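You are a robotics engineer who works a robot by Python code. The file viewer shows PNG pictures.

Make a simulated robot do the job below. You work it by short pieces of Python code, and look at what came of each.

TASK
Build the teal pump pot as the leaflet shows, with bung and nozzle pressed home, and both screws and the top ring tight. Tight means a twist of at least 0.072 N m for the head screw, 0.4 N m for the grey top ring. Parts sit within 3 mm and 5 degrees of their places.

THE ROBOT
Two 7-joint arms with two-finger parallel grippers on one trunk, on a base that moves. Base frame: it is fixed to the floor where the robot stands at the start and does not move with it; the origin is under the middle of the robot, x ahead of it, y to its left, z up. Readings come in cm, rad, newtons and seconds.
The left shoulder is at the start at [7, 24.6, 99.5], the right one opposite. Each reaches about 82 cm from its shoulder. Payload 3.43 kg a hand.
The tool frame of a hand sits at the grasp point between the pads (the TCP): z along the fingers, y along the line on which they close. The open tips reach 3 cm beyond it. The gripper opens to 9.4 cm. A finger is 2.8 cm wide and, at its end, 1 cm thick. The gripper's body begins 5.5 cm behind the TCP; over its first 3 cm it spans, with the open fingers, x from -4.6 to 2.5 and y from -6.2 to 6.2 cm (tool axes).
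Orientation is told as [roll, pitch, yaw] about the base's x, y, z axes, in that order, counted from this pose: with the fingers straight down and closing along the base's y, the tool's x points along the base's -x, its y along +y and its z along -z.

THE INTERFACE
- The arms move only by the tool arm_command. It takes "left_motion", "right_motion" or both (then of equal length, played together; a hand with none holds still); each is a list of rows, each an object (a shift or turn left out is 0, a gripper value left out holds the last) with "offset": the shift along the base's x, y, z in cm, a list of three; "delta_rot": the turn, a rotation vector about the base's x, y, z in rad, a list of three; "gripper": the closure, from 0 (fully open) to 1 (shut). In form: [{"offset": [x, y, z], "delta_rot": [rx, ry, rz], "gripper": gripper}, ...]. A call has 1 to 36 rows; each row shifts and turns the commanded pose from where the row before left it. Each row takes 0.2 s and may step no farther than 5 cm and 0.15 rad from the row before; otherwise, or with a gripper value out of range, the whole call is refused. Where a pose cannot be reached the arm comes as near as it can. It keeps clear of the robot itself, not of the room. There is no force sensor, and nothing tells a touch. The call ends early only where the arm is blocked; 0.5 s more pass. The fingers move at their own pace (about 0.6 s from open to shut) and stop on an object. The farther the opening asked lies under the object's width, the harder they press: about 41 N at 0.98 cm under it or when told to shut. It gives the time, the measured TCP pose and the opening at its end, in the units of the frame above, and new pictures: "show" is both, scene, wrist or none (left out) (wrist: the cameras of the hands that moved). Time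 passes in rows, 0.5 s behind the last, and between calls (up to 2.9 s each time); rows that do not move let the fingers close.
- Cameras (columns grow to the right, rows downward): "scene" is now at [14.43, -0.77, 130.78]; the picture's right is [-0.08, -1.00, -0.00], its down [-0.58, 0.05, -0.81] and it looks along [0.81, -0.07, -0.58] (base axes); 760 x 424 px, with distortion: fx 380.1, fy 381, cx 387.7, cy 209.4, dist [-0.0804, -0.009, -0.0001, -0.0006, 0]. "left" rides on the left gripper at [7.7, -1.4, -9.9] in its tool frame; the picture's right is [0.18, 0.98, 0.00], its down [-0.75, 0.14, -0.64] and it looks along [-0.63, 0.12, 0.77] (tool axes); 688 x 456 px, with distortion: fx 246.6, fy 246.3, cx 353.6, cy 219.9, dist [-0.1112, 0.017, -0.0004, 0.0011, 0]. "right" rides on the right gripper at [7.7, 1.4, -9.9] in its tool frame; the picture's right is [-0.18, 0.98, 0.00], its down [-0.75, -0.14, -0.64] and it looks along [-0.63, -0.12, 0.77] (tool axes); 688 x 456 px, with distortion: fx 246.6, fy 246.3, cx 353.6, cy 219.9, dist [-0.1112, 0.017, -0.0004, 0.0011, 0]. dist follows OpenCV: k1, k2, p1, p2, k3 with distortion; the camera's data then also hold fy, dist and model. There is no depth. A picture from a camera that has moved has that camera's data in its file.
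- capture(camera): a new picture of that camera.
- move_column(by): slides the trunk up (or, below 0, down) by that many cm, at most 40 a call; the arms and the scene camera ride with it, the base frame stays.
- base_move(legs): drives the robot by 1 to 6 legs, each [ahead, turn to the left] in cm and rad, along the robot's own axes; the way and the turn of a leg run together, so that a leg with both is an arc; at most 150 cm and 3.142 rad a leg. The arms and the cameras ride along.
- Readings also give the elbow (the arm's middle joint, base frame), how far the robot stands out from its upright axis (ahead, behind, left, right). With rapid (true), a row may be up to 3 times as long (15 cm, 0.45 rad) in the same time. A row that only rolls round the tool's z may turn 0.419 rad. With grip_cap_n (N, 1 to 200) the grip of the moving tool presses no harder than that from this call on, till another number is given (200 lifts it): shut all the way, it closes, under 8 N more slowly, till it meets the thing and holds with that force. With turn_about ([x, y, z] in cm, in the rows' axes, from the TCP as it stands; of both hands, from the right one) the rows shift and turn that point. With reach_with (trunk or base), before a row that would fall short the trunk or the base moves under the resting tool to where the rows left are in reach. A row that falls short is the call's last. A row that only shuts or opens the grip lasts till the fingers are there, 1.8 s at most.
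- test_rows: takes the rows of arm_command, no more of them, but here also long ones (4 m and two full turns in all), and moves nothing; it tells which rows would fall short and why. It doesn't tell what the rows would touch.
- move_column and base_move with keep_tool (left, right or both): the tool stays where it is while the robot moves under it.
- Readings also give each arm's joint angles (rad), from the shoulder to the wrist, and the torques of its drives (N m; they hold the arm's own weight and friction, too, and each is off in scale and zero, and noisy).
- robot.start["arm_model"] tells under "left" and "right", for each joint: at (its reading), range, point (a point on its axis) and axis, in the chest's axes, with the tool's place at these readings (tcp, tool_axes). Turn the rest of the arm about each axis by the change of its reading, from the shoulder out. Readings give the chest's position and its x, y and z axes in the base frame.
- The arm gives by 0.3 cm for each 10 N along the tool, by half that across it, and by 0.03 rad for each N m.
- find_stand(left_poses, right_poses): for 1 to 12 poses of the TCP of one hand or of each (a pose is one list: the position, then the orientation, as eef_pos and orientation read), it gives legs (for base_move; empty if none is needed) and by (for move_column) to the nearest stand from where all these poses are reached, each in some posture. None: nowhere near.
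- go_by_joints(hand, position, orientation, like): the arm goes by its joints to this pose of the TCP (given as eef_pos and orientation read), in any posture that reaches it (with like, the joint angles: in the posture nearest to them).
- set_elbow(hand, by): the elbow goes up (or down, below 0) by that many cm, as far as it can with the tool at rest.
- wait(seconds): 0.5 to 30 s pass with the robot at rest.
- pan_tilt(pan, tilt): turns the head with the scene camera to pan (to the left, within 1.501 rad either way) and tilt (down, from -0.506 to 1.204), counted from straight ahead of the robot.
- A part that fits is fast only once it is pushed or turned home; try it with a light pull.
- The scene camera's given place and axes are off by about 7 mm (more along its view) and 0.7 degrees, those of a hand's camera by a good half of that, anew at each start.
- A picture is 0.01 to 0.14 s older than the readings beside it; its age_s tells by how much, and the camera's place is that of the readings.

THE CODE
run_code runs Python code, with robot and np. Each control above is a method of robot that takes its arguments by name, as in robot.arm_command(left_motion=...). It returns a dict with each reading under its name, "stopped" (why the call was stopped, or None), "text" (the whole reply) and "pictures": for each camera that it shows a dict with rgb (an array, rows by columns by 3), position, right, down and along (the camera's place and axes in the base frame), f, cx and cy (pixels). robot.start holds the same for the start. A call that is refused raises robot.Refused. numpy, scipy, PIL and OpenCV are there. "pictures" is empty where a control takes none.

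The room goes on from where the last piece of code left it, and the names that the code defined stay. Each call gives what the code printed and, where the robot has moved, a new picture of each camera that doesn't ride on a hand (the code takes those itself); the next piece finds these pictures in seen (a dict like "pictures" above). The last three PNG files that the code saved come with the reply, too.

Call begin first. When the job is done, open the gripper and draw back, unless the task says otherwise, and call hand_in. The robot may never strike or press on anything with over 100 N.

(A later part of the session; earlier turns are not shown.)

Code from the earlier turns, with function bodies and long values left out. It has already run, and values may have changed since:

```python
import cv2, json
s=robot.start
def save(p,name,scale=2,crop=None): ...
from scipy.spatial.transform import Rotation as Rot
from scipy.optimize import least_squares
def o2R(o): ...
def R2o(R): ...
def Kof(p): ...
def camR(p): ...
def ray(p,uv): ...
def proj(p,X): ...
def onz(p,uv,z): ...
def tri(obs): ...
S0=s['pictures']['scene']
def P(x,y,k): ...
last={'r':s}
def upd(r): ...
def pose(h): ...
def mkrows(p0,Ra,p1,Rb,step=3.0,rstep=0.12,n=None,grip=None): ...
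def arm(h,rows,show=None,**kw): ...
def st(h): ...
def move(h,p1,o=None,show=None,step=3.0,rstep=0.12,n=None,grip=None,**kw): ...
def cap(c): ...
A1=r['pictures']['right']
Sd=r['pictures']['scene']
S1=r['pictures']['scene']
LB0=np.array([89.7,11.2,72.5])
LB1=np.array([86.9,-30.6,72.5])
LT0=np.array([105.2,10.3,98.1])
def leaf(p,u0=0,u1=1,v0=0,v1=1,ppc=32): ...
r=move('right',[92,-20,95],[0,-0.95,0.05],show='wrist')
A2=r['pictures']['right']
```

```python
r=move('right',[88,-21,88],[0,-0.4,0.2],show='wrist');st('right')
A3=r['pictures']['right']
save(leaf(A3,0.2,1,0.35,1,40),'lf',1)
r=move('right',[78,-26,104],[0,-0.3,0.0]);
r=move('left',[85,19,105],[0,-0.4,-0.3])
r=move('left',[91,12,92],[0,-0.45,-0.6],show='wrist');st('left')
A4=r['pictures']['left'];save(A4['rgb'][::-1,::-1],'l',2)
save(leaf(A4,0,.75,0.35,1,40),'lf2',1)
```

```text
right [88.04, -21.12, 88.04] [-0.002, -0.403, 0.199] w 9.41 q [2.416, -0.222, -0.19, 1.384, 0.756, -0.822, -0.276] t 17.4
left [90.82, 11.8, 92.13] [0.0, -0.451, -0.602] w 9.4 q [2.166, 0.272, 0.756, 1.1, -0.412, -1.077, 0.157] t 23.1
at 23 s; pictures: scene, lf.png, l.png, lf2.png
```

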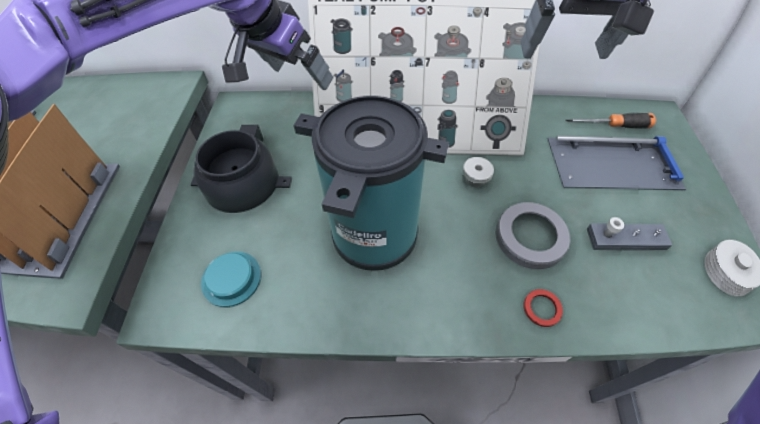

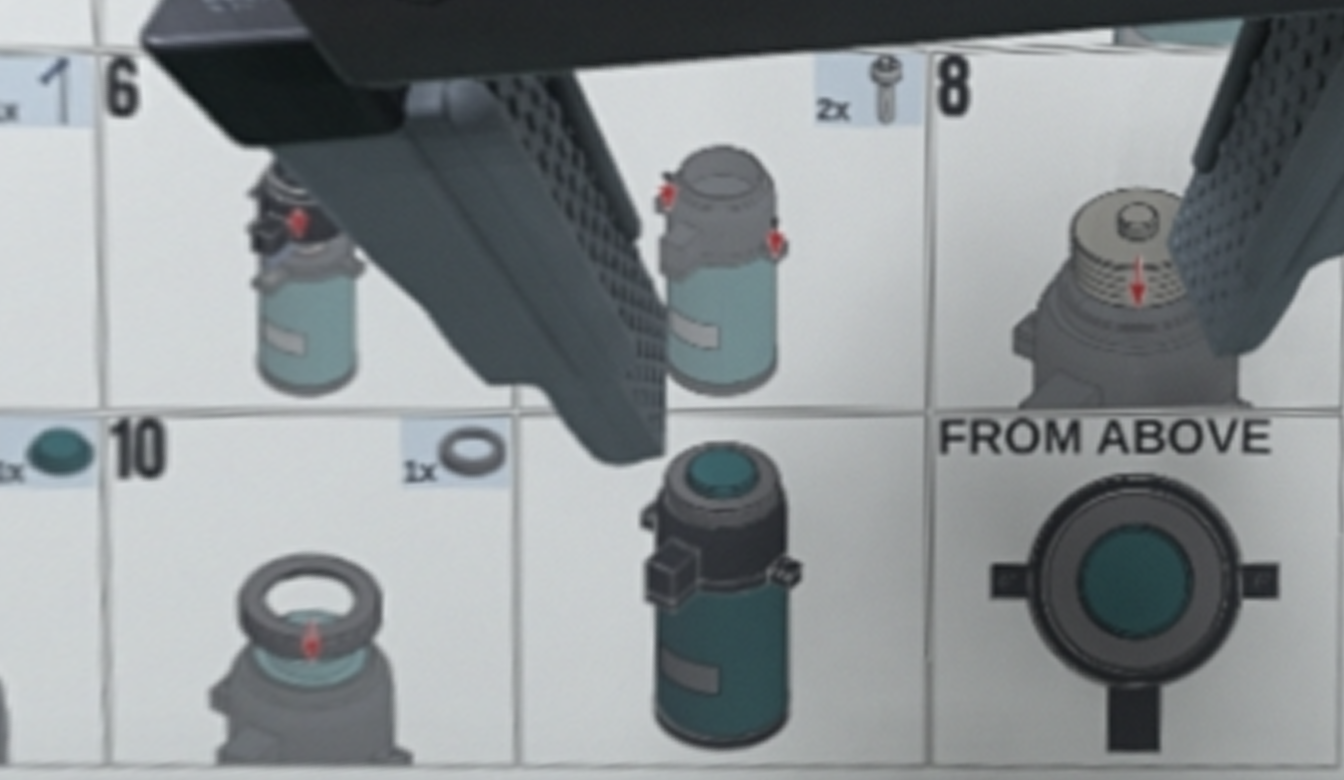

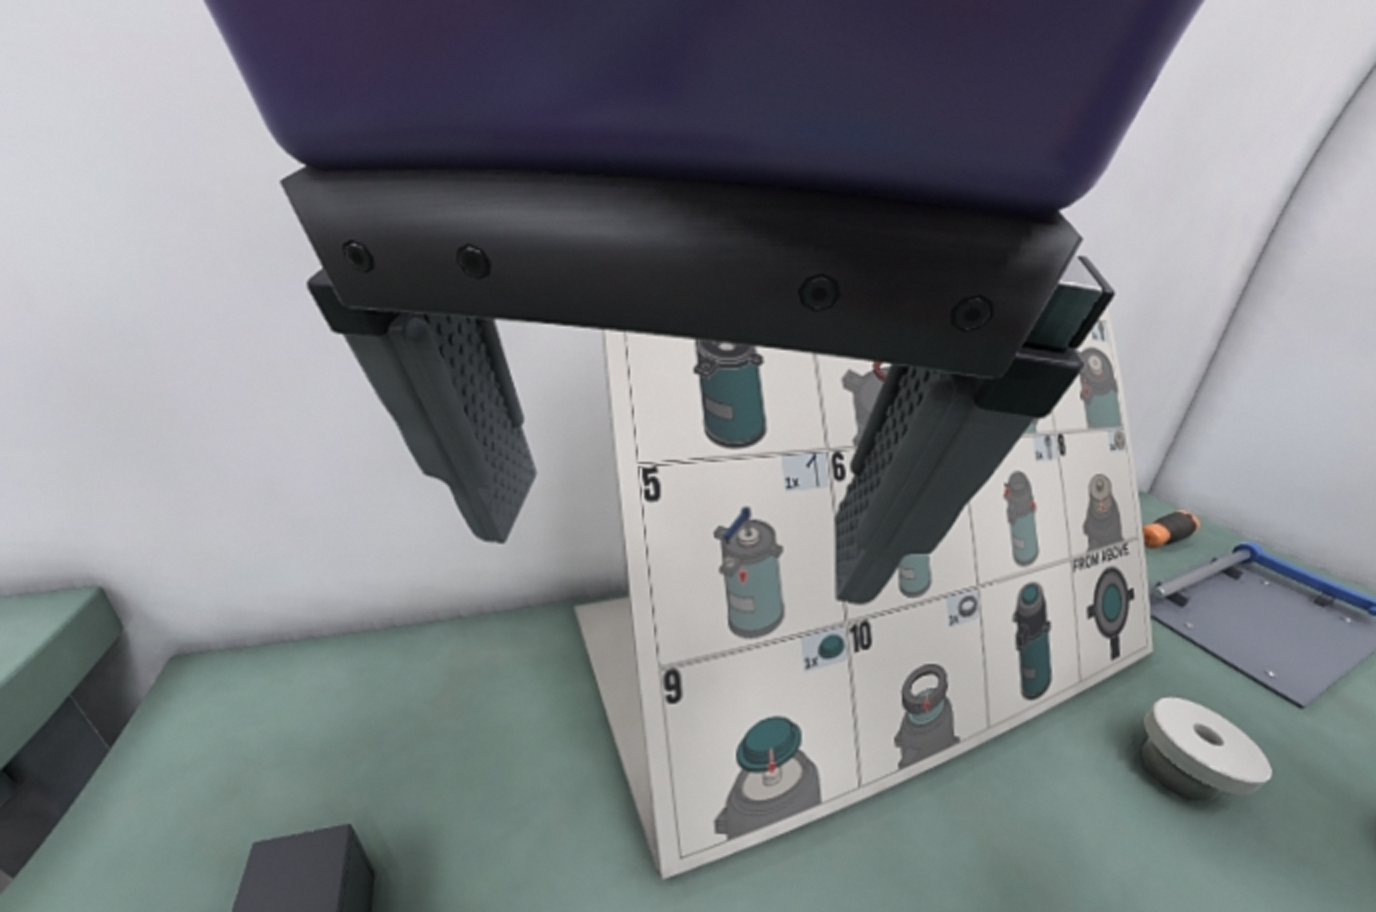

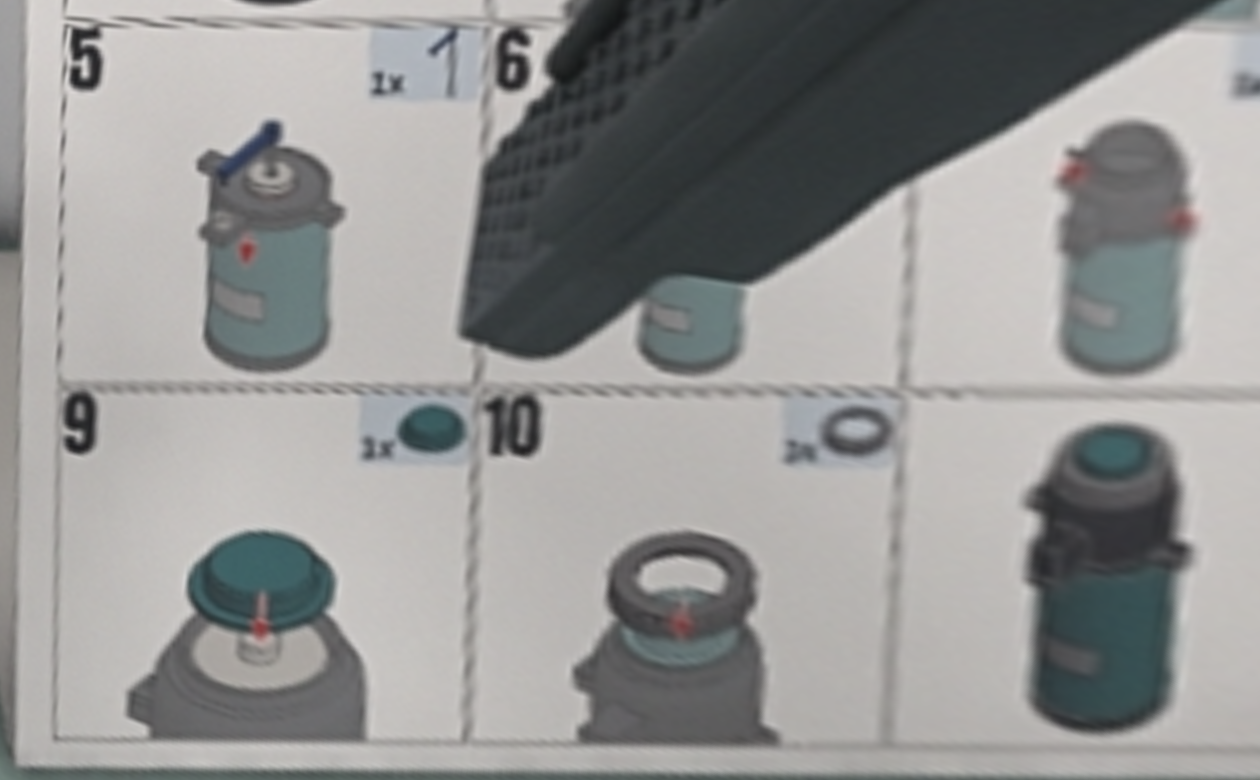

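```python
V=[]
def rec(h,r=None,tag=''):
    if r is None or h not in r['pictures']: p=cap(h); r=last['r']
    else: p=r['pictures'][h]
    p=dict(p);p['cam']=h;p['tag']=tag
    if h!='scene':
        p['tcp']=np.array(r[h+'_eef_pos']);p['R']=o2R(r[h+'_orientation']);p['q']=np.array(r[h+'_joint angles']);p['w']=r[h+'_grip_width']
    p['chest']=np.array(r['chest position']);p['chax']=np.array(r['chest axes'])
    V.append(p);return len(V)-1
def st(h):
    r=last['r'];print(h,r[h+'_eef_pos'],r[h+'_orientation'],'w',r[h+'_grip_width'],'q',r[h+'_joint angles'],'t',r['time_s'],[(k,v) for k,v in r.items() if 'allow' in k])
def sheet(ims,name,cols=2,scale=1):
    ims=[(V[i]['rgb'] if isinstance(i,(int,np.integer)) else i) for i in ims]
    h=max(i.shape[0] for i in ims);w=max(i.shape[1] for i in ims)
    rows=(len(ims)+cols-1)//cols
    o=np.zeros((h*rows,w*cols,3),np.uint8)
    for k,i in enumerate(ims): o[k//cols*h:k//cols*h+i.shape[0],k%cols*w:k%cols*w+i.shape[1]]=i
    save(o,name,scale)
r=move('left',[80,22,105],[0,-0.2,-0.2]); r=move('left',[66,30,106],[0,0,0])
ids=[]
for p,o in [([66,-32,92],[0,0,0]),([66,-36,84],[0,0.25,0]),([66,-36,86],[0,0,-0.9]),([64,-33,86],[0,0,0.9])]:
    r=move('right',p,o,show='wrist');st('right');ids.append(rec('right',r))
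    v=V[-1];print('  cam in tool',v['R'].T@(v['position']-v['tcp']),v['R'].T@v['along'])
sheet(ids,'r')
```

```text
right [65.82, -32.02, 91.83] [0.001, -0.001, 0.001] w 9.41 q [2.902, -0.178, -0.321, 1.991, 0.607, -1.166, -0.12] t 28.6 [("right joints allow a turn about the tool's z of", [0.698, -3.142])]
  cam in tool [ 7.729  1.408 -9.886] [-0.632 -0.118  0.766]
right [66.05, -36.14, 84.04] [-0.007, 0.253, -0.002] w 9.41 q [2.569, -0.087, -0.386, 1.813, 0.569, -1.26, -0.101] t 29.7 [("right joints allow a turn about the tool's z of", [1.222, -4.189])]
  cam in tool [ 7.647  1.441 -9.88 ] [-0.631 -0.115  0.767]
right [65.86, -36.01, 85.92] [0.007, -0.001, -0.894] w 9.41 q [2.683, -0.244, -0.49, 2.002, 0.827, -1.044, 0.449] t 31.8 [("right joints allow a turn about the tool's z of", [0.349, -5.061])]
  cam in tool [ 7.461  1.658 -9.826] [-0.63  -0.118  0.768]
right [64.23, -32.96, 86.15] [-0.001, -0.003, 0.892] w 9.41 q [2.885, 0.04, -0.237, 2.1, 0.274, -0.909, -0.916] t 35.5 [("right joints allow a turn about the tool's z of", [1.571, -3.316])]
  cam in tool [ 7.668  1.361 -9.874] [-0.63  -0.118  0.767]
at 36 s; pictures: scene, r.png
```

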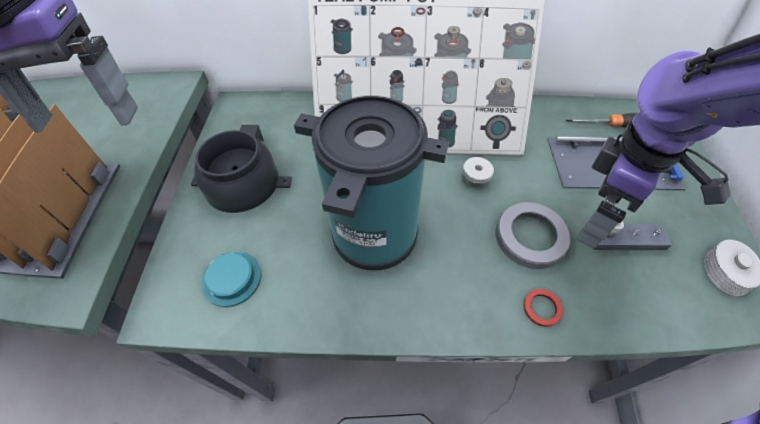

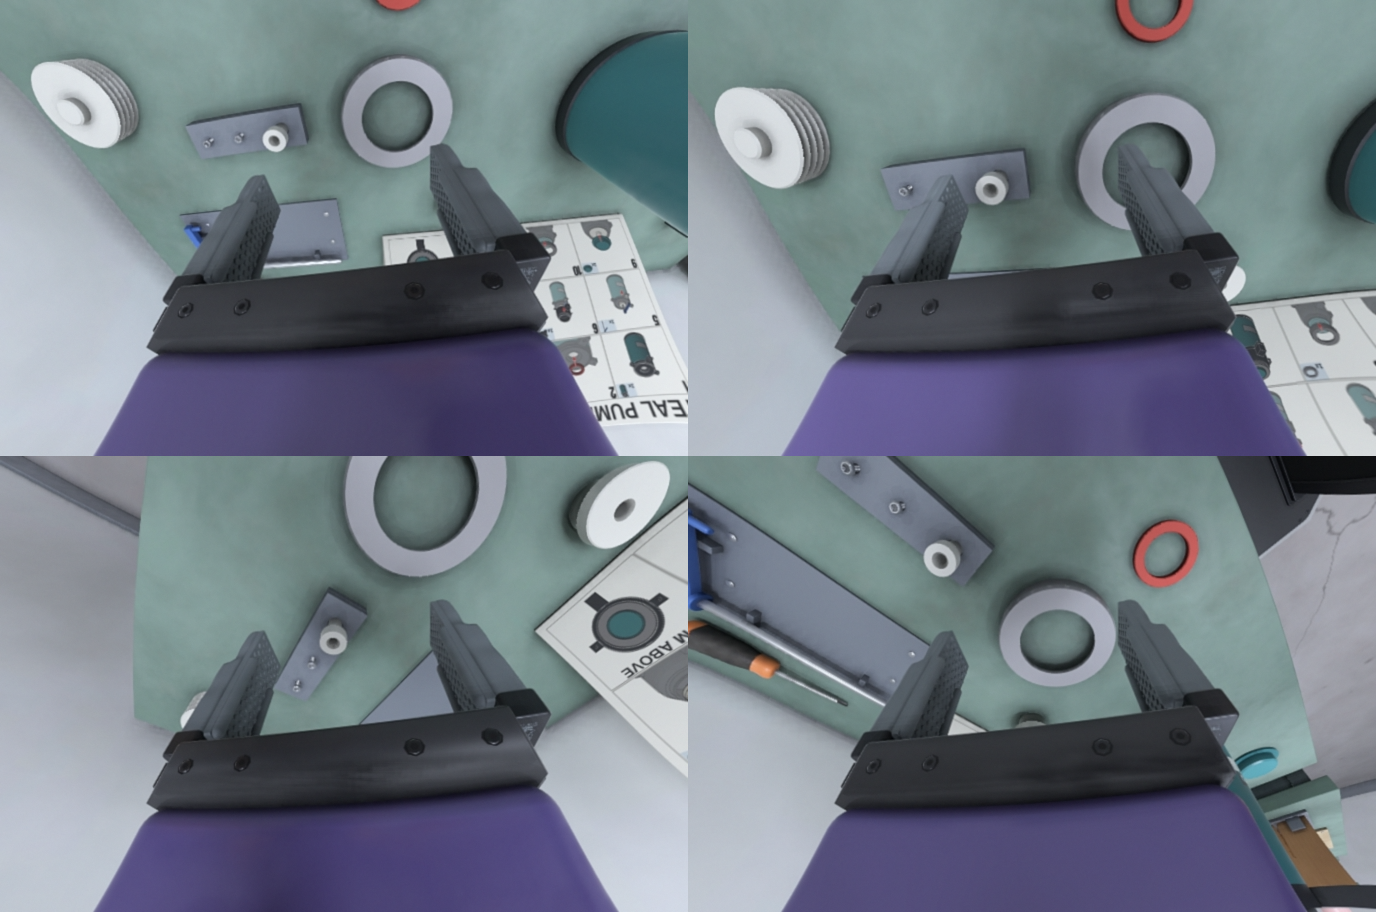

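```python
AM=s['arm_model']
def fk(h,q,chest=None,chax=None,M=None):
    m=AM[h] if M is None else M
    R=np.eye(3);t=np.zeros(3)
    for i in range(7):
        a=np.array(m['axis'][i],float);a/=np.linalg.norm(a);p=np.array(m['point'][i])
        Ri=Rot.from_rotvec(a*(q[i]-m['at'][i])).as_matrix();ti=p-Ri@p
        t=R@ti+t;R=R@Ri
    pos=R@np.array(m['tcp'])+t;Rt=R@np.array(m['tool_axes']).T
    if chest is not None:
        C=np.array(chax).T;pos=C@pos+chest;Rt=C@Rt
    return pos,Rt
for v in V:
    p,R=fk('right',v['q'],v['chest'],v['chax'])
    print(v['chest'],v['chax'][0],'tcp-fk',v['tcp']-p,'cam in fk tool',R.T@(v['position']-p),'rot',Rot.from_matrix(v['R']@R.T).as_rotvec(),R.T@v['along'])
for i in range(3):
    r=upd(robot.wait(seconds=0.5));c=cap('right');print(r['right_eef_pos'],r['right_orientation'],r['right_joint angles'],r['chest position'],c['position'],c['along'],r['right_joint torques'])
for i in range(3):
    r=arm('right',[{'offset':[0,0,0]}],show='wrist');c=r['pictures']['right'];print(r['right_eef_pos'],r['right_orientation'],r['right_joint angles'],r['chest position'],c['position'],c['along'],r['right_joint torques'])
```

```text
[22.13  0.05 99.54] [1.    0.002 0.   ] tcp-fk [-0.013  0.059 -0.025] cam in fk tool [ 7.755  1.464 -9.851] rot [ 0.001 -0.001 -0.001] [-0.633 -0.118  0.765]
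[22.08 -0.05 99.63] [ 1.     0.002 -0.   ] tcp-fk [ 0.059  0.017 -0.007] cam in fk tool [ 7.599  1.498 -9.874] rot [-0.003 -0.001 -0.002] [-0.632 -0.118  0.766]
[22.15  0.08 99.6 ] [ 1.     0.002 -0.   ] tcp-fk [-0.152 -0.1   -0.082] cam in fk tool [ 7.487  1.468 -9.741] rot [-0.001 -0.     0.002] [-0.63  -0.118  0.767]
[22.16  0.09 99.62] [ 1.     0.002 -0.   ] tcp-fk [-0.024 -0.125 -0.095] cam in fk tool [ 7.777  1.305 -9.782] rot [ 0.001  0.001 -0.002] [-0.63  -0.118  0.768]
[64.21, -32.95, 86.13] [-0.003, -0.005, 0.89] [2.883, 0.04, -0.237, 2.1, 0.274, -0.908, -0.915] [22.15, 0.08, 99.62] [ 58.31 -38.07  95.98] [ 0.49   0.417 -0.765] [11.02, -2.14, -1.18, -6.3, -0.13, -0.07, -0.12]
[64.21, -32.95, 86.13] [-0.003, -0.005, 0.89] [2.883, 0.04, -0.237, 2.1, 0.274, -0.908, -0.915] [22.15, 0.08, 99.62] [ 58.31 -38.07  95.99] [ 0.49   0.417 -0.765] [11.11, -2.1, -0.77, -6.58, -0.12, -0.08, -0.15]
[64.21, -32.95, 86.13] [-0.003, -0.005, 0.89] [2.883, 0.04, -0.237, 2.1, 0.274, -0.908, -0.915] [22.15, 0.08, 99.62] [ 58.31 -38.07  95.99] [ 0.49   0.417 -0.765] [11.41, -2.17, -1.22, -6.12, -0.15, -0.12, -0.16]
[64.21, -32.95, 86.13] [-0.003, -0.005, 0.89] [2.883, 0.04, -0.237, 2.1, 0.274, -0.908, -0.915] [22.15, 0.08, 99.62] [ 58.31 -38.07  95.99] [ 0.49   0.417 -0.765] [11.45, -1.77, -0.78, -6.59, -0.09, -0.06, -0.13]
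[64.21, -32.95, 86.13] [-0.003, -0.005, 0.89] [2.883, 0.04, -0.237, 2.1, 0.274, -0.908, -0.915] [22.15, 0.08, 99.62] [ 58.31 -38.07  95.99] [ 0.49   0.417 -0.765] [11.18, -2.12, -0.95, -6.09, -0.17, -0.09, -0.16]
[64.21, -32.95, 86.13] [-0.003, -0.005, 0.89] [2.883, 0.04, -0.237, 2.1, 0.274, -0.908, -0.915] [22.15, 0.08, 99.62] [ 58.31 -38.07  95.99] [ 0.49   0.417 -0.765] [11.4, -1.98, -1.31, -6.5, -0.15, -0.07, -0.16]
at 38 s; pictures: scene
```

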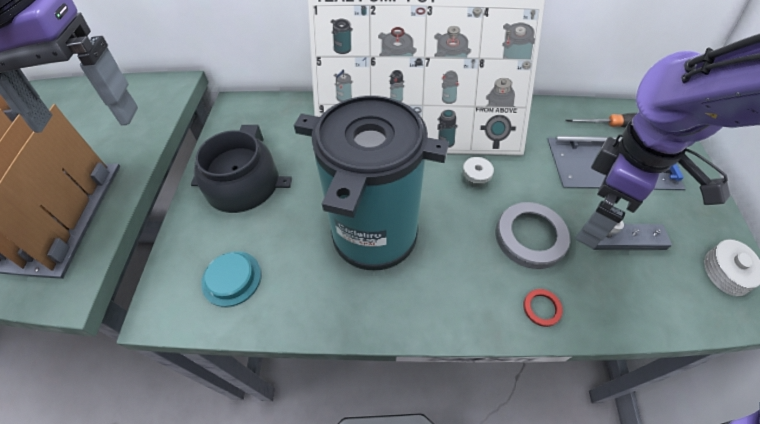

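```python
CMD={}
LOG=[]
def sync(h):
    CMD[h]=list(pose(h))
sync('left');sync('right')
def arm(h,rows,show='wrist',**kw):
    out=None
    for i in range(0,len(rows),36):
        ch=rows[i:i+36]
        a={h+'_motion':ch}
        if show and i+36>=len(rows): a['show']=show
        out=upd(robot.arm_command(**a,**kw))
        p,R=CMD[h]
        for x in ch:
            p=p+np.array(x.get('offset',[0,0,0]));R=Rot.from_rotvec(x.get('delta_rot',[0,0,0])).as_matrix()@R
        CMD[h]=[p,R]
        if out['stopped']:
            print('STOPPED',out['stopped']);sync(h);break
    return out
def move(h,p1=None,o=None,show='wrist',step=3.0,rstep=0.12,n=None,grip=None,hold=1,**kw):
    p,R=CMD[h]
    Rb=R if o is None else (o if np.shape(o)==(3,3) else o2R(o))
    rows=mkrows(p,R,p if p1 is None else p1,Rb,step,rstep,n,grip)+[{'offset':[0,0,0]}]*hold
    r=arm(h,rows,show,**kw)
    return r
_rec=rec
def rec(h,r=None,tag=''):
    i=_rec(h,r,tag)
    if h!='scene': V[i]['cmd']=[CMD[h][0].copy(),CMD[h][1].copy()]
    return i
CT={'right':np.array([7.7,1.4,-9.9]),'left':np.array([7.7,-1.4,-9.9])}
def cmp(i):
    v=V[i];h=v['cam'];p,R=fk(h,v['q'],v['chest'],v['chax']);cp,cR=v['cmd']
    print(i,'tcp',v['tcp']-cp,'fk',p-cp,'cam',v['position']-R@CT[h]-cp,'rot',Rot.from_matrix(v['R']@cR.T).as_rotvec(),Rot.from_matrix(R@cR.T).as_rotvec())
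ids=[]
for p,o in [([62,-33,84],[0,0,0.9]),([62,-30,82],[0,0.0,0.4]),([60,-26,82],[0,0.2,0]),([60,-26,86],[0,0.45,0]),([62,-28,83],[0.3,0.0,0]),([64,-28,82],[0,-0.25,0]),([70,-26,84],[0,0.2,0]),([74,-24,84],[0,0.2,-0.4]),([72,-28,84],[0,0.2,0.5])]:
    r=move('right',p,o);ids.append(rec('right',r));cmp(ids[-1])
sheet(ids,'r',3,0.75)
```

```text
4 tcp [0.03 0.06 0.  ] fk [0.007 0.087 0.065] cam [ 0.075 -0.077  0.041] rot [-0.007 -0.004  0.004] [-0.008 -0.002  0.004]
5 tcp [-0.07  0.05 -0.06] fk [-0.021  0.145  0.087] cam [0.006 0.094 0.042] rot [-0.002  0.007  0.006] [-0.003  0.007  0.007]
6 tcp [-0.02 -0.    0.03] fk [0.015 0.078 0.006] cam [ 0.035  0.071 -0.065] rot [-0.     0.001  0.004] [-0.001  0.001  0.002]
7 tcp [-0.09  0.07 -0.14] fk [0.015 0.06  0.001] cam [-0.     0.064 -0.031] rot [0.004 0.005 0.002] [0.002 0.006 0.002]
8 tcp [-0.17  0.05 -0.02] fk [-0.074  0.048  0.074] cam [-0.027 -0.023  0.155] rot [0.002 0.002 0.01 ] [0.    0.002 0.011]
9 tcp [0.03 0.08 0.08] fk [0.021 0.098 0.046] cam [-0.053 -0.026  0.05 ] rot [0.001 0.004 0.005] [0.001 0.004 0.007]
10 tcp [-0.05  0.08 -0.06] fk [-0.135  0.135 -0.061] cam [ 0.089  0.172 -0.062] rot [0.005 0.009 0.003] [0.006 0.007 0.002]
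11 tcp [-0.01 -0.03 -0.07] fk [-0.007 -0.033  0.045] cam [ 0.183 -0.009 -0.11 ] rot [0.005 0.008 0.007] [0.005 0.007 0.004]
12 tcp [ 0.04 -0.01 -0.06] fk [-0.047 -0.045  0.135] cam [ 0.063 -0.02   0.011] rot [0.001 0.008 0.009] [0.002 0.007 0.009]
at 50 s; pictures: scene, r.png
```

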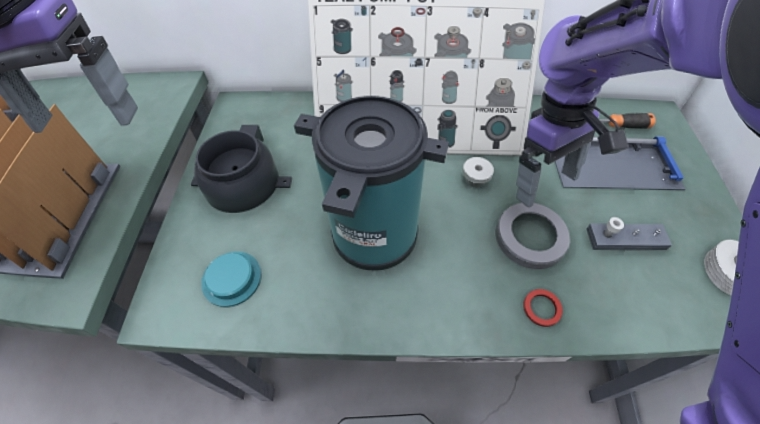

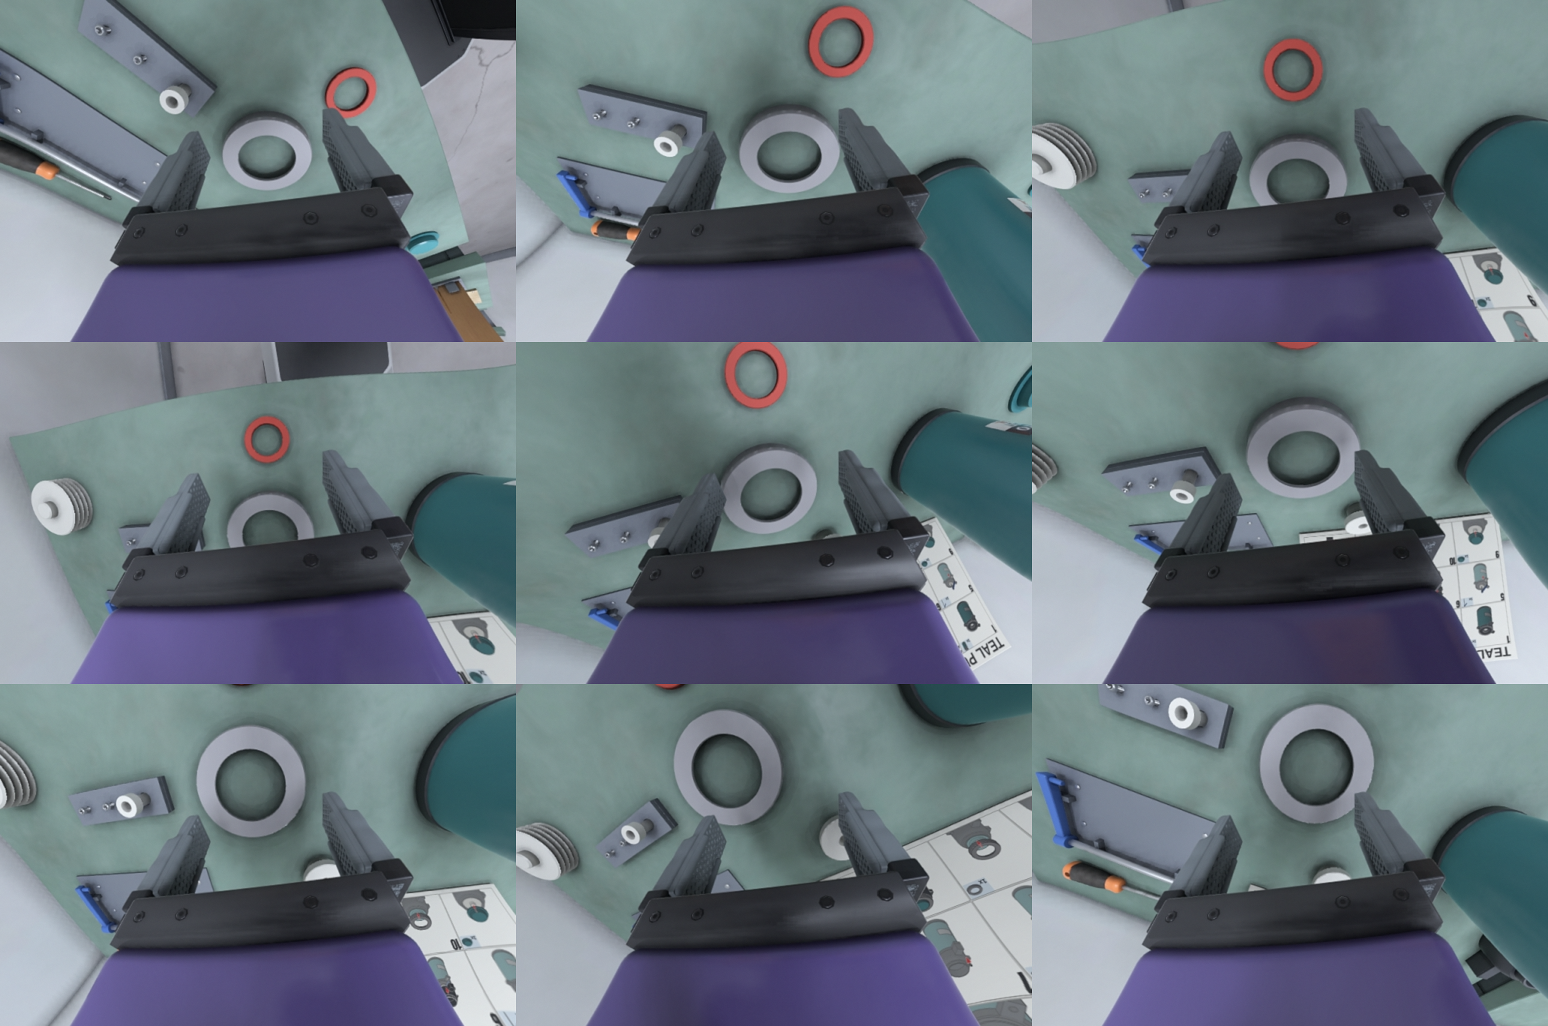

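```python
from scipy.ndimage import map_coordinates, gaussian_filter
def polymask(pts,d=4):
    m=np.zeros((456,688),np.uint8);cv2.fillPoly(m,[np.array(pts,np.int32)],1)
    return cv2.dilate(m,np.ones((2*d+1,2*d+1),np.uint8))>0
MR=polymask([(95,456),(148,348),(155,318),(172,283),(195,268),(222,212),(240,200),(250,176),(264,175),(280,208),(272,240),(262,279),(470,255),(447,232),(431,190),(430,146),(446,143),(463,166),(478,168),(512,234),(530,234),(550,258),(547,330),(615,456)])
ML=polymask(np.array([(130,684),(228,520),(222,410),(240,372),(270,372),(325,275),(348,262),(372,232),(404,232),(410,290),(365,408),(665,445),(630,330),(655,276),(675,280),(690,308),(708,322),(745,432),(780,434),(800,470),(822,545),(880,684)])/1.5)
MASK={'right':MR,'left':ML}
# nominal mount in the tool frame
def nominal(h):
    vs=[v for v in V if v['cam']==h]
    t=np.mean([v['R'].T@(v['position']-v['tcp']) for v in vs],0)
    Rm=Rot.from_matrix([v['R'].T@camR(v) for v in vs]).mean().as_matrix()
    return t,Rm
NOM={'right':nominal('right')}
print(NOM)
NOM['right']=(CT['right'].copy(),NOM['right'][1])
CAL={'right':np.zeros(6),'left':np.zeros(6)}
def fused(v):
    h=v['cam'];p,R=fk(h,v['q'],v['chest'],v['chax'])
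    Rc=camR(v)@NOM[h][1].T
    Rf=Rot.from_matrix([v['R'],R,Rc]).mean().as_matrix()
    ps=[v['tcp'],p,v['position']-Rf@NOM[h][0]]
    return np.mean(ps,0),Rf
def vc(v,cal=None,d=None):
    if isinstance(v,(int,np.integer)): v=V[v]
    h=v['cam']
    if h=='scene': return v
    if 'fp' not in v: v['fp'],v['fR']=fused(v)
    cal=CAL[h] if cal is None else cal
    d=v.get('d',np.zeros(6)) if d is None else d
    p=v['fp']+d[:3];R=Rot.from_rotvec(d[3:]).as_matrix()@v['fR']
    t=NOM[h][0]+cal[:3];Rm=Rot.from_rotvec(cal[3:]).as_matrix()@NOM[h][1]
    C=R@Rm
    o=dict(v);o['position']=p+R@t;o['right'],o['down'],o['along']=C.T;o['tp']=p;o['tR']=R
    return o
def circ(c,r,ang,nrm=None):
    ang=np.asarray(ang,float)
    X=np.c_[r*np.cos(ang),r*np.sin(ang),0*ang]
    if nrm is not None: X=X@nrm.T
    return X+np.array(c)
def edges(p,X,Xn,w=4,mask=None,thr=4,pol=None):
    """X: points on curve, Xn: slightly displaced along curve; returns idx, subpixel edge pts, normals"""
    u=np.atleast_2d(proj(p,X));t=np.atleast_2d(proj(p,Xn))-u;t/=np.linalg.norm(t,axis=1)[:,None]+1e-12;n=np.c_[t[:,1],-t[:,0]]
    H,W=p['rgb'].shape[:2]
    dep=(X-p['position'])@camR(p)
    ok=(u[:,0]>w+2)&(u[:,0]<W-w-3)&(u[:,1]>w+2)&(u[:,1]<H-w-3)&(dep[:,2]>1)&(np.hypot(dep[:,0],dep[:,1])<2.2*dep[:,2])
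    if mask is not None:
        ui=np.clip(np.nan_to_num(u).round().astype(int),0,[W-1,H-1]);ok&=~mask[ui[:,1],ui[:,0]]
    idx=np.where(ok)[0]
    if len(idx)==0: return idx,np.zeros((0,2)),np.zeros((0,2))
    ss=np.arange(-w-1,w+1.01,0.25)
    im=p['rgb'].astype(float)
    prof=0
    for tt in (-1,0,1):
        pts=u[idx,None]+ss[None,:,None]*n[idx,None]+tt*t[idx,None]
        prof=prof+np.stack([map_coordinates(im[...,k],[pts[...,1],pts[...,0]],order=1,mode='nearest') for k in range(3)],-1)/3
    g=gaussian_filter(prof,(0,2.5,0),order=(0,1,0))*4
    G=np.linalg.norm(g,axis=2)/np.sqrt(3) if pol is None else g@np.array(pol,float)
    G=G[:,4:-4];s2=ss[4:-4]
    j=G.argmax(1);ar=np.arange(len(j));good=(j>0)&(j<len(s2)-1)&(G[ar,j]>thr)
    j=np.clip(j,1,len(s2)-2);a,b,c=G[ar,j-1],G[ar,j],G[ar,j+1]
    off=s2[j]+0.25*0.5*(a-c)/(a-2*b+c-1e-9)
    e=u[idx]+off[:,None]*n[idx]
    return idx[good],e[good],n[idx][good]
def draw(p,curves,crop=None,scale=3,pts=None):
    im=p['rgb']
    if crop is None: crop=(0,0,im.shape[1],im.shape[0])
    x0,y0,x1,y1=[int(k) for k in crop]
    pad=400;im=cv2.copyMakeBorder(im,pad,pad,pad,pad,cv2.BORDER_CONSTANT)
    im=cv2.resize(im[y0+pad:y1+pad,x0+pad:x1+pad],None,fx=scale,fy=scale,interpolation=cv2.INTER_CUBIC).copy()
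    cols=[(255,255,0),(0,255,255),(255,0,255),(0,255,0),(255,128,0),(255,0,0)]
    for k,X in enumerate(curves):
        u=(np.atleast_2d(proj(p,X))-[x0,y0]+.5)*scale-.5
        for a in u:
            if np.all(np.abs(a)<1e4): cv2.circle(im,(int(round(a[0])),int(round(a[1]))),1 if len(u)>3 else 2,cols[k%6],-1)
    return im
def around(p,X,hw=60,hh=None):
    u=proj(p,X);hh=hw if hh is None else hh
    return (int(u[0])-hw,int(u[1])-hh,int(u[0])+hw,int(u[1])+hh)
AN=np.linspace(0,2*np.pi,48,endpoint=False)
print(tri([(V[0],(397,113)),(V[3],(370,181)),(V[10],(251/.75,(782-684)/.75)),(V[5],((789-516)/.75,152/.75))]))
print(tri([(V[6],((1293-1032)/.75,70/.75)),(V[3],(478,98)),(V[7],(267/.75,(440-342)/.75)),(V[4],(351/.75,93/.75))]))
```

```text
{'right': (array([ 7.64 ,  1.423, -9.926]), array([[-0.184, -0.754, -0.63 ],
       [ 0.983, -0.141, -0.118],
       [-0.   , -0.641,  0.767]]))}
(array([ 67.423, -27.518,  72.839]), [array([-1.8,  2.7]), array([ 3.3, -1.3]), array([-1.1,  2.6]), array([ 2.2, -0.9])])
(array([ 54.633, -25.855,  71.945]), [array([-0.3,  1.8]), array([ 1.2, -1.7]), array([1. , 1.9]), array([ 1.6, -1. ])])
at 50 s; pictures: none, as the robot has not moved
```

```python
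C={'gr_o':[67.4,-27.5,73,5.1],'gr_i':[67.4,-27.5,73,3.25],'se_o':[54.63,-25.85,72,2.7],'se_i':[54.63,-25.85,72,1.85]}
def ov(names,ids,name='o',hw=90,scale=2,cols=4,cen=None):
    ims=[]
    for i in ids:
        p=vc(i);c=C[names[0]][:3] if cen is None else cen
        ims.append(draw(p,[circ(C[n][:3],C[n][3],AN) for n in names],around(p,c,hw),scale))
    sheet(ims,name,cols)
ov(['gr_o','gr_i','se_o','se_i'],[0,1,3,4,5,9,10,12])
ov(['se_o','se_i'],[3,4,5,6,7,8],'o2',50,3,3)
```

```text
at 50 s; pictures: o.png, o2.png
```

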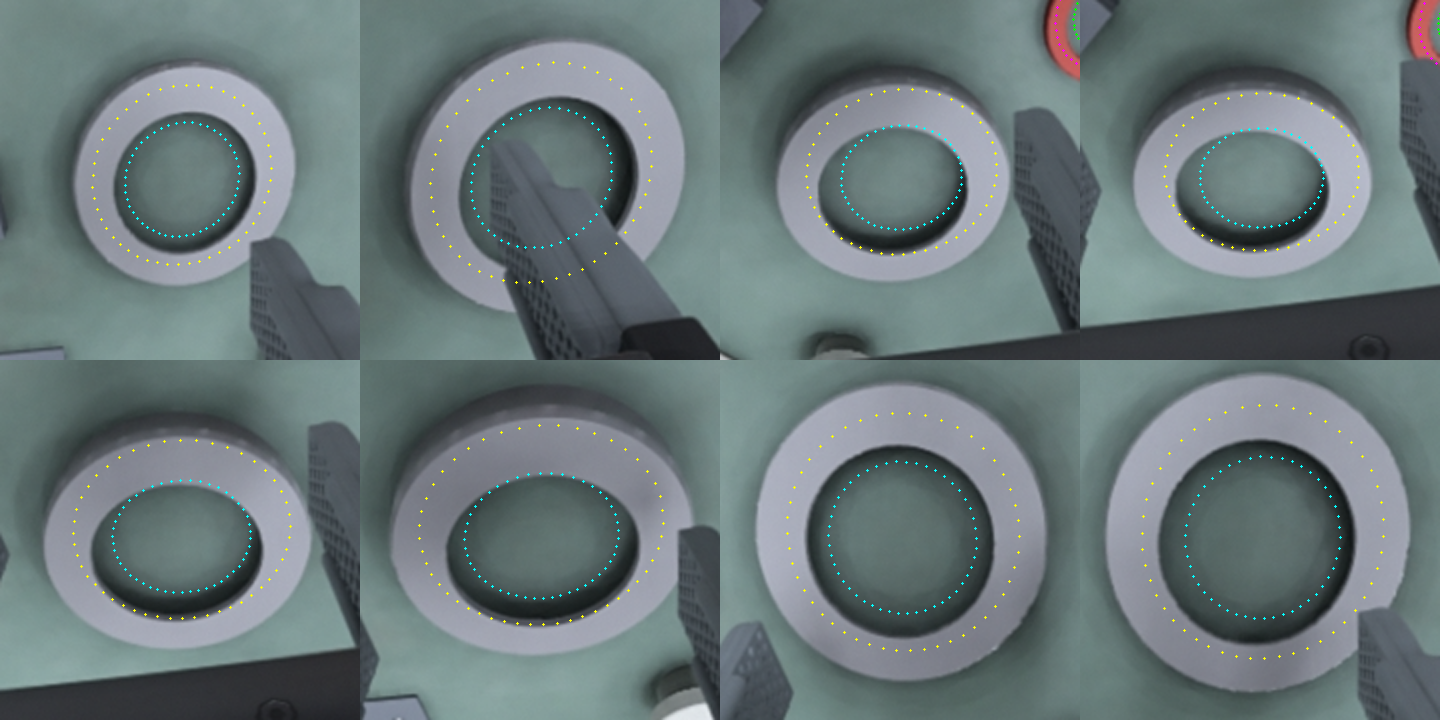

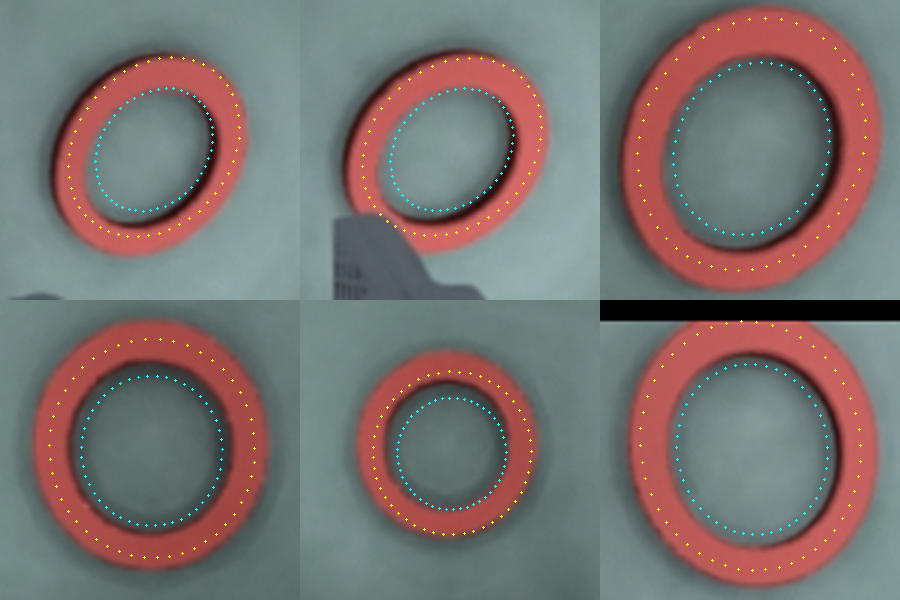

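```python
from scipy.sparse import lil_matrix
# objects: O[name]={'c':[x,y],'k':{circle:[z,r,pol]}}  pol = colour change going outward
O={}
O['gr']={'c':[67.4,-27.5],'k':{'o':[73.5,6.2,(-.6,-.2,-.6)],'i':[73.5,3.95,(.6,.2,.6)]}}
O['se']={'c':[54.63,-25.85],'k':{'o':[72.2,3.05,(-1,0,0)],'i':[72.2,2.1,(1,0,0)]}}
def getmask(v):
    if 'mask' in v: return v['mask']
    return MASK.get(v['cam'])
def collect(spec,w=5,N=72,thr=4):
    obs=[]
    ang=np.linspace(0,2*np.pi,N,endpoint=False)
    for on,ids in spec.items():
        ks=None
        if isinstance(on,tuple): on,ks=on[0],on[1:]
        for i in ids:
            p=vc(i)
            for kn,k in O[on]['k'].items():
                if ks and kn not in ks: continue
                c=[*O[on]['c'],k[0]];a=ang
                if len(k)>3 and k[3] is not None:
                    az=np.arctan2(p['position'][1]-c[1],p['position'][0]-c[0])
                    cs=np.cos(a-az); a=a[cs>0.25] if k[3]=='near' else a[cs<-0.0]
                X=circ(c,k[1],a);Xn=circ(c,k[1],a-0.01)
                if (np.array(c)-p['position'])@p['along']<2: continue
                idx,e,n=edges(p,X,circ(c,k[1],a-0.01) if p['position'][2]<c[2] else Xn,w,getmask(p),thr,None if k[2] is None else np.array(k[2])*sgn(p,c,k[1]))
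                if len(idx)>3: obs.append((i,on,kn,a[idx],e,n))
    return obs
def sgn(p,c,r):
    a=np.array([0.,2,4]);u=proj(p,circ(c,r,a));t=proj(p,circ(c,r,a-0.01))-u;n=np.c_[t[:,1],-t[:,0]]
    return np.sign(np.median(((proj(p,circ(c,r+.02,a))-u)*n).sum(1)))
def fit(obs,cams=(),perview=True,fixzr=(),pts=(),verbose=True,sp=0.045,sr=0.001):
    idx={};x0=[]
    def add(key,val):
        if key not in idx: idx[key]=slice(len(x0),len(x0)+len(val));x0.extend(val)
    for h in cams: add(('cal',h),CAL[h])
    for i,on,kn,*_ in obs:
        add(('c',on),O[on]['c']);add(('k',on,kn),O[on]['k'][kn][:2])
        if perview and V[i]['cam']!='scene': add(('d',i),V[i].get('d',np.zeros(6)))
    for i,pn,uv in pts:
        add(('p',pn),PT[pn])
        if perview and V[i]['cam']!='scene': add(('d',i),V[i].get('d',np.zeros(6)))
    x0=np.array(x0,float)
    def res(x,det=False):
        out=[];cc={}
        def cam(i):
            if i not in cc:
                h=V[i]['cam'];cc[i]=vc(i,x[idx['cal',h]] if ('cal',h) in idx else None,x[idx['d',i]] if ('d',i) in idx else None)
            return cc[i]
        for i,on,kn,a,e,n in obs:
            z,r=x[idx['k',on,kn]];u=proj(cam(i),circ([*x[idx['c',on]],z],r,a))
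            out.append(((u-e)*n).sum(1)/0.5*min(1,np.sqrt(20/len(a))))
        for i,pn,uv in pts: out.append((proj(cam(i),x[idx['p',pn]])-uv)/0.5)
        if det: return out
        o=np.concatenate(out);o=np.sign(o)*np.sqrt(np.log1p(o*o))
        pr=[o]
        for k,sl in idx.items():
            if k[0]=='d': pr.append(x[sl]/np.array([sp]*3+[sr]*3))
            if k[0]=='cal': pr.append(x[sl]/np.array([.4]*3+[.008]*3))
            if k[0]=='k':
                f=[t for t in fixzr if t[:2]==k[1:]]
                for t in f: pr.append([(x[sl][0 if t[2]=='z' else 1]-x0[sl][0 if t[2]=='z' else 1])*1000])
        return np.concatenate(pr)
    so=least_squares(res,x0,x_scale='jac',max_nfev=25)
    x=so.x
    try: sd=np.sqrt(np.diag(np.linalg.inv(so.jac.T@so.jac)))
    except: sd=0*x
    for k,sl in idx.items():
        if k[0]=='cal': CAL[k[1]]=x[sl].copy()
        if k[0]=='c': O[k[1]]['c']=list(x[sl])
        if k[0]=='k': O[k[1]]['k'][k[2]][:2]=list(x[sl])
        if k[0]=='d': V[k[1]]['d']=x[sl].copy()
        if k[0]=='p': PT[k[1]]=x[sl].copy()
        if verbose and k[0]!='d': print(k,np.round(x[sl],4 if k[0]=='cal' else 3).tolist(),'+-',sd[sl])
    if verbose:
        ds=[x[sl] for k,sl in idx.items() if k[0]=='d']
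        print('med res',np.median(np.abs(np.concatenate(res(x,True))))*.5,'d rms',np.sqrt(np.mean(np.square(ds),0)) if ds else None)
PT={}
def ov(names,ids,name='o',hw=90,scale=2,cols=4,cen=None):
    ims=[]
    for i in ids:
        p=vc(i);o=O[names[0]];c=[*o['c'],list(o['k'].values())[0][0]] if cen is None else cen
        ims.append(draw(p,[circ([*O[n]['c'],k[0]],k[1],AN) for n in names for k in O[n]['k'].values()],around(p,c,hw),scale))
    sheet(ims,name,cols)
spec={'gr':list(range(13)),'se':[1,3,4,5,6,7,8]}
import time;t0=time.time()
fit(collect(spec,7),['right'],perview=False,verbose=False)
fit(collect(spec,4),['right'],perview=False)
fit(collect(spec,2),['right'])
print(time.time()-t0)
ov(['gr','se'],[0,1,3,4,5,9,10,12])
```

```text
('cal', 'right') [-0.1047, 0.3114, -0.1095, 0.0001, -0.0121, -0.0002] +- [0.023 0.023 0.02  0.001 0.001 0.001]
('c', 'gr') [67.894, -27.257] +- [0.007 0.008]
('k', 'gr', 'o') [74.397, 6.053] +- [0.018 0.005]
('k', 'gr', 'i') [74.375, 3.942] +- [0.018 0.004]
('c', 'se') [54.933, -25.582] +- [0.009 0.01 ]
('k', 'se', 'o') [72.887, 2.943] +- [0.027 0.005]
('k', 'se', 'i') [72.858, 2.088] +- [0.027 0.004]
med res 0.21010681404264306 d rms None
('cal', 'right') [-0.2373, 0.2854, -0.0494, -0.0005, -0.0079, 0.0001] +- [0.048 0.047 0.077 0.001 0.002 0.002]
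('c', 'gr') [67.9, -27.266] +- [0.031 0.033]
('k', 'gr', 'o') [74.357, 6.034] +- [0.075 0.014]
('k', 'gr', 'i') [74.332, 3.932] +- [0.075 0.009]
('c', 'se') [54.95, -25.586] +- [0.041 0.041]
('k', 'se', 'o') [72.865, 2.927] +- [0.082 0.009]
('k', 'se', 'i') [72.848, 2.079] +- [0.082 0.007]
med res 0.07980034575042175 d rms [0.049 0.033 0.026 0.    0.001 0.001]
11.574352025985718
at 50 s; pictures: o.png
```

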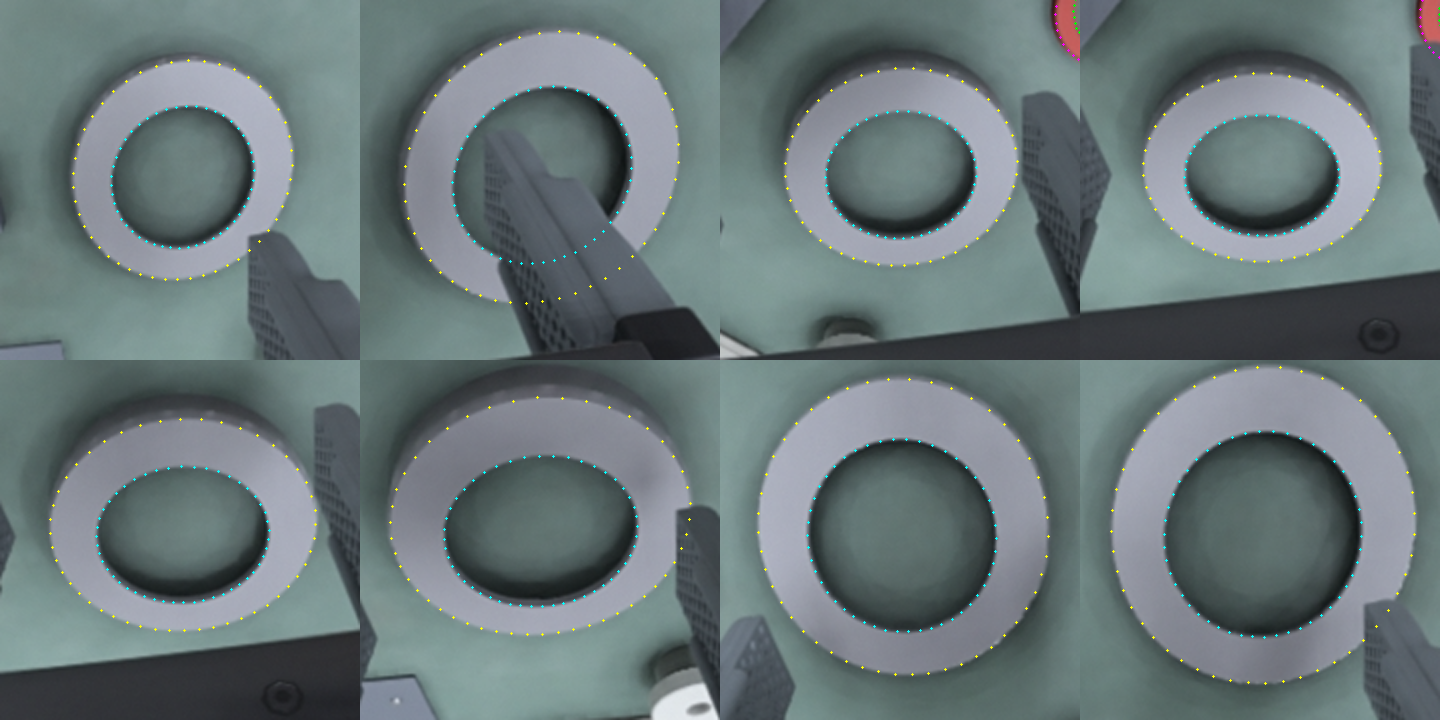

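```python
def column(by):
    r=upd(robot.move_column(by=by))
    for h in CMD: CMD[h][0]=CMD[h][0]+[0,0,by]
    print('column',r['stopped'],r['chest position'],[ (np.array(r[h+'_eef_pos'])-CMD[h][0]) for h in CMD])
r=move('right',[66,-28,95],[0,0,0])
column(12)
ids=[]
for p,o in [([68,-14,108],[0,0,0.6]),([70,-4,106],[0,0,0.9]),([68,0,106],[0,0.1,0.3]),([66,0,104],[0,0.3,0]),([70,0,104],[0,0.2,-0.4]),([63,1,104],[0,0.0,0.0]),([70,-2,104],[0,0.2,1.4])]:
    r=move('right',p,o);ids.append(rec('right',r));cmp(ids[-1])
st('right')
sheet(ids,'r',3,0.75)
```

```text
column None [22.12, 0.08, 111.52] [array([-0.1 ,  0.05, -0.28]), array([ 0.1 ,  0.05, -0.21])]
13 tcp [ -1.76 -12.56  -0.91] fk [ -1.79  -12.443  -1.008] cam [ -1.612 -12.451  -1.071] rot [-0.     0.003 -0.534] [ 0.     0.004 -0.533]
14 tcp [ -3.7  -22.33   0.91] fk [ -3.749 -22.15    0.955] cam [ -3.677 -22.219   0.824] rot [-0.     0.005 -0.823] [ 0.001  0.004 -0.826]
15 tcp [ -1.69 -26.3    0.91] fk [ -1.758 -26.175   0.95 ] cam [ -1.677 -26.212   0.816] rot [ 0.022 -0.094 -0.223] [ 0.019 -0.095 -0.225]
16 tcp [ -1.78 -26.17   0.94] fk [ -1.734 -26.097   0.938] cam [ -1.521 -26.057   0.952] rot [-0.057 -0.092 -0.216] [-0.057 -0.094 -0.215]
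17 tcp [ -1.74 -26.25   0.88] fk [ -1.762 -26.119   0.88 ] cam [ -1.56  -26.153   0.95 ] rot [-0.063 -0.071 -0.223] [-0.062 -0.069 -0.223]
18 tcp [ -1.75 -26.14   1.03] fk [ -1.733 -26.112   1.002] cam [ -1.637 -26.182   1.112] rot [ 0.013 -0.097 -0.218] [ 0.013 -0.096 -0.218]
19 tcp [ -1.7  -26.27   1.06] fk [ -1.764 -26.068   0.95 ] cam [ -1.673 -26.115   1.009] rot [ 0.092 -0.047 -0.216] [ 0.092 -0.045 -0.215]
right [68.3, -28.27, 105.06] [-0.02, 0.099, 1.181] w 9.41 q [2.206, 1.045, 1.18, 1.894, -0.546, -2.133, 0.347] t 64.1 [("right joints allow a turn about the tool's z of", [4.014, -3.84])]
at 64 s; pictures: scene, r.png
```

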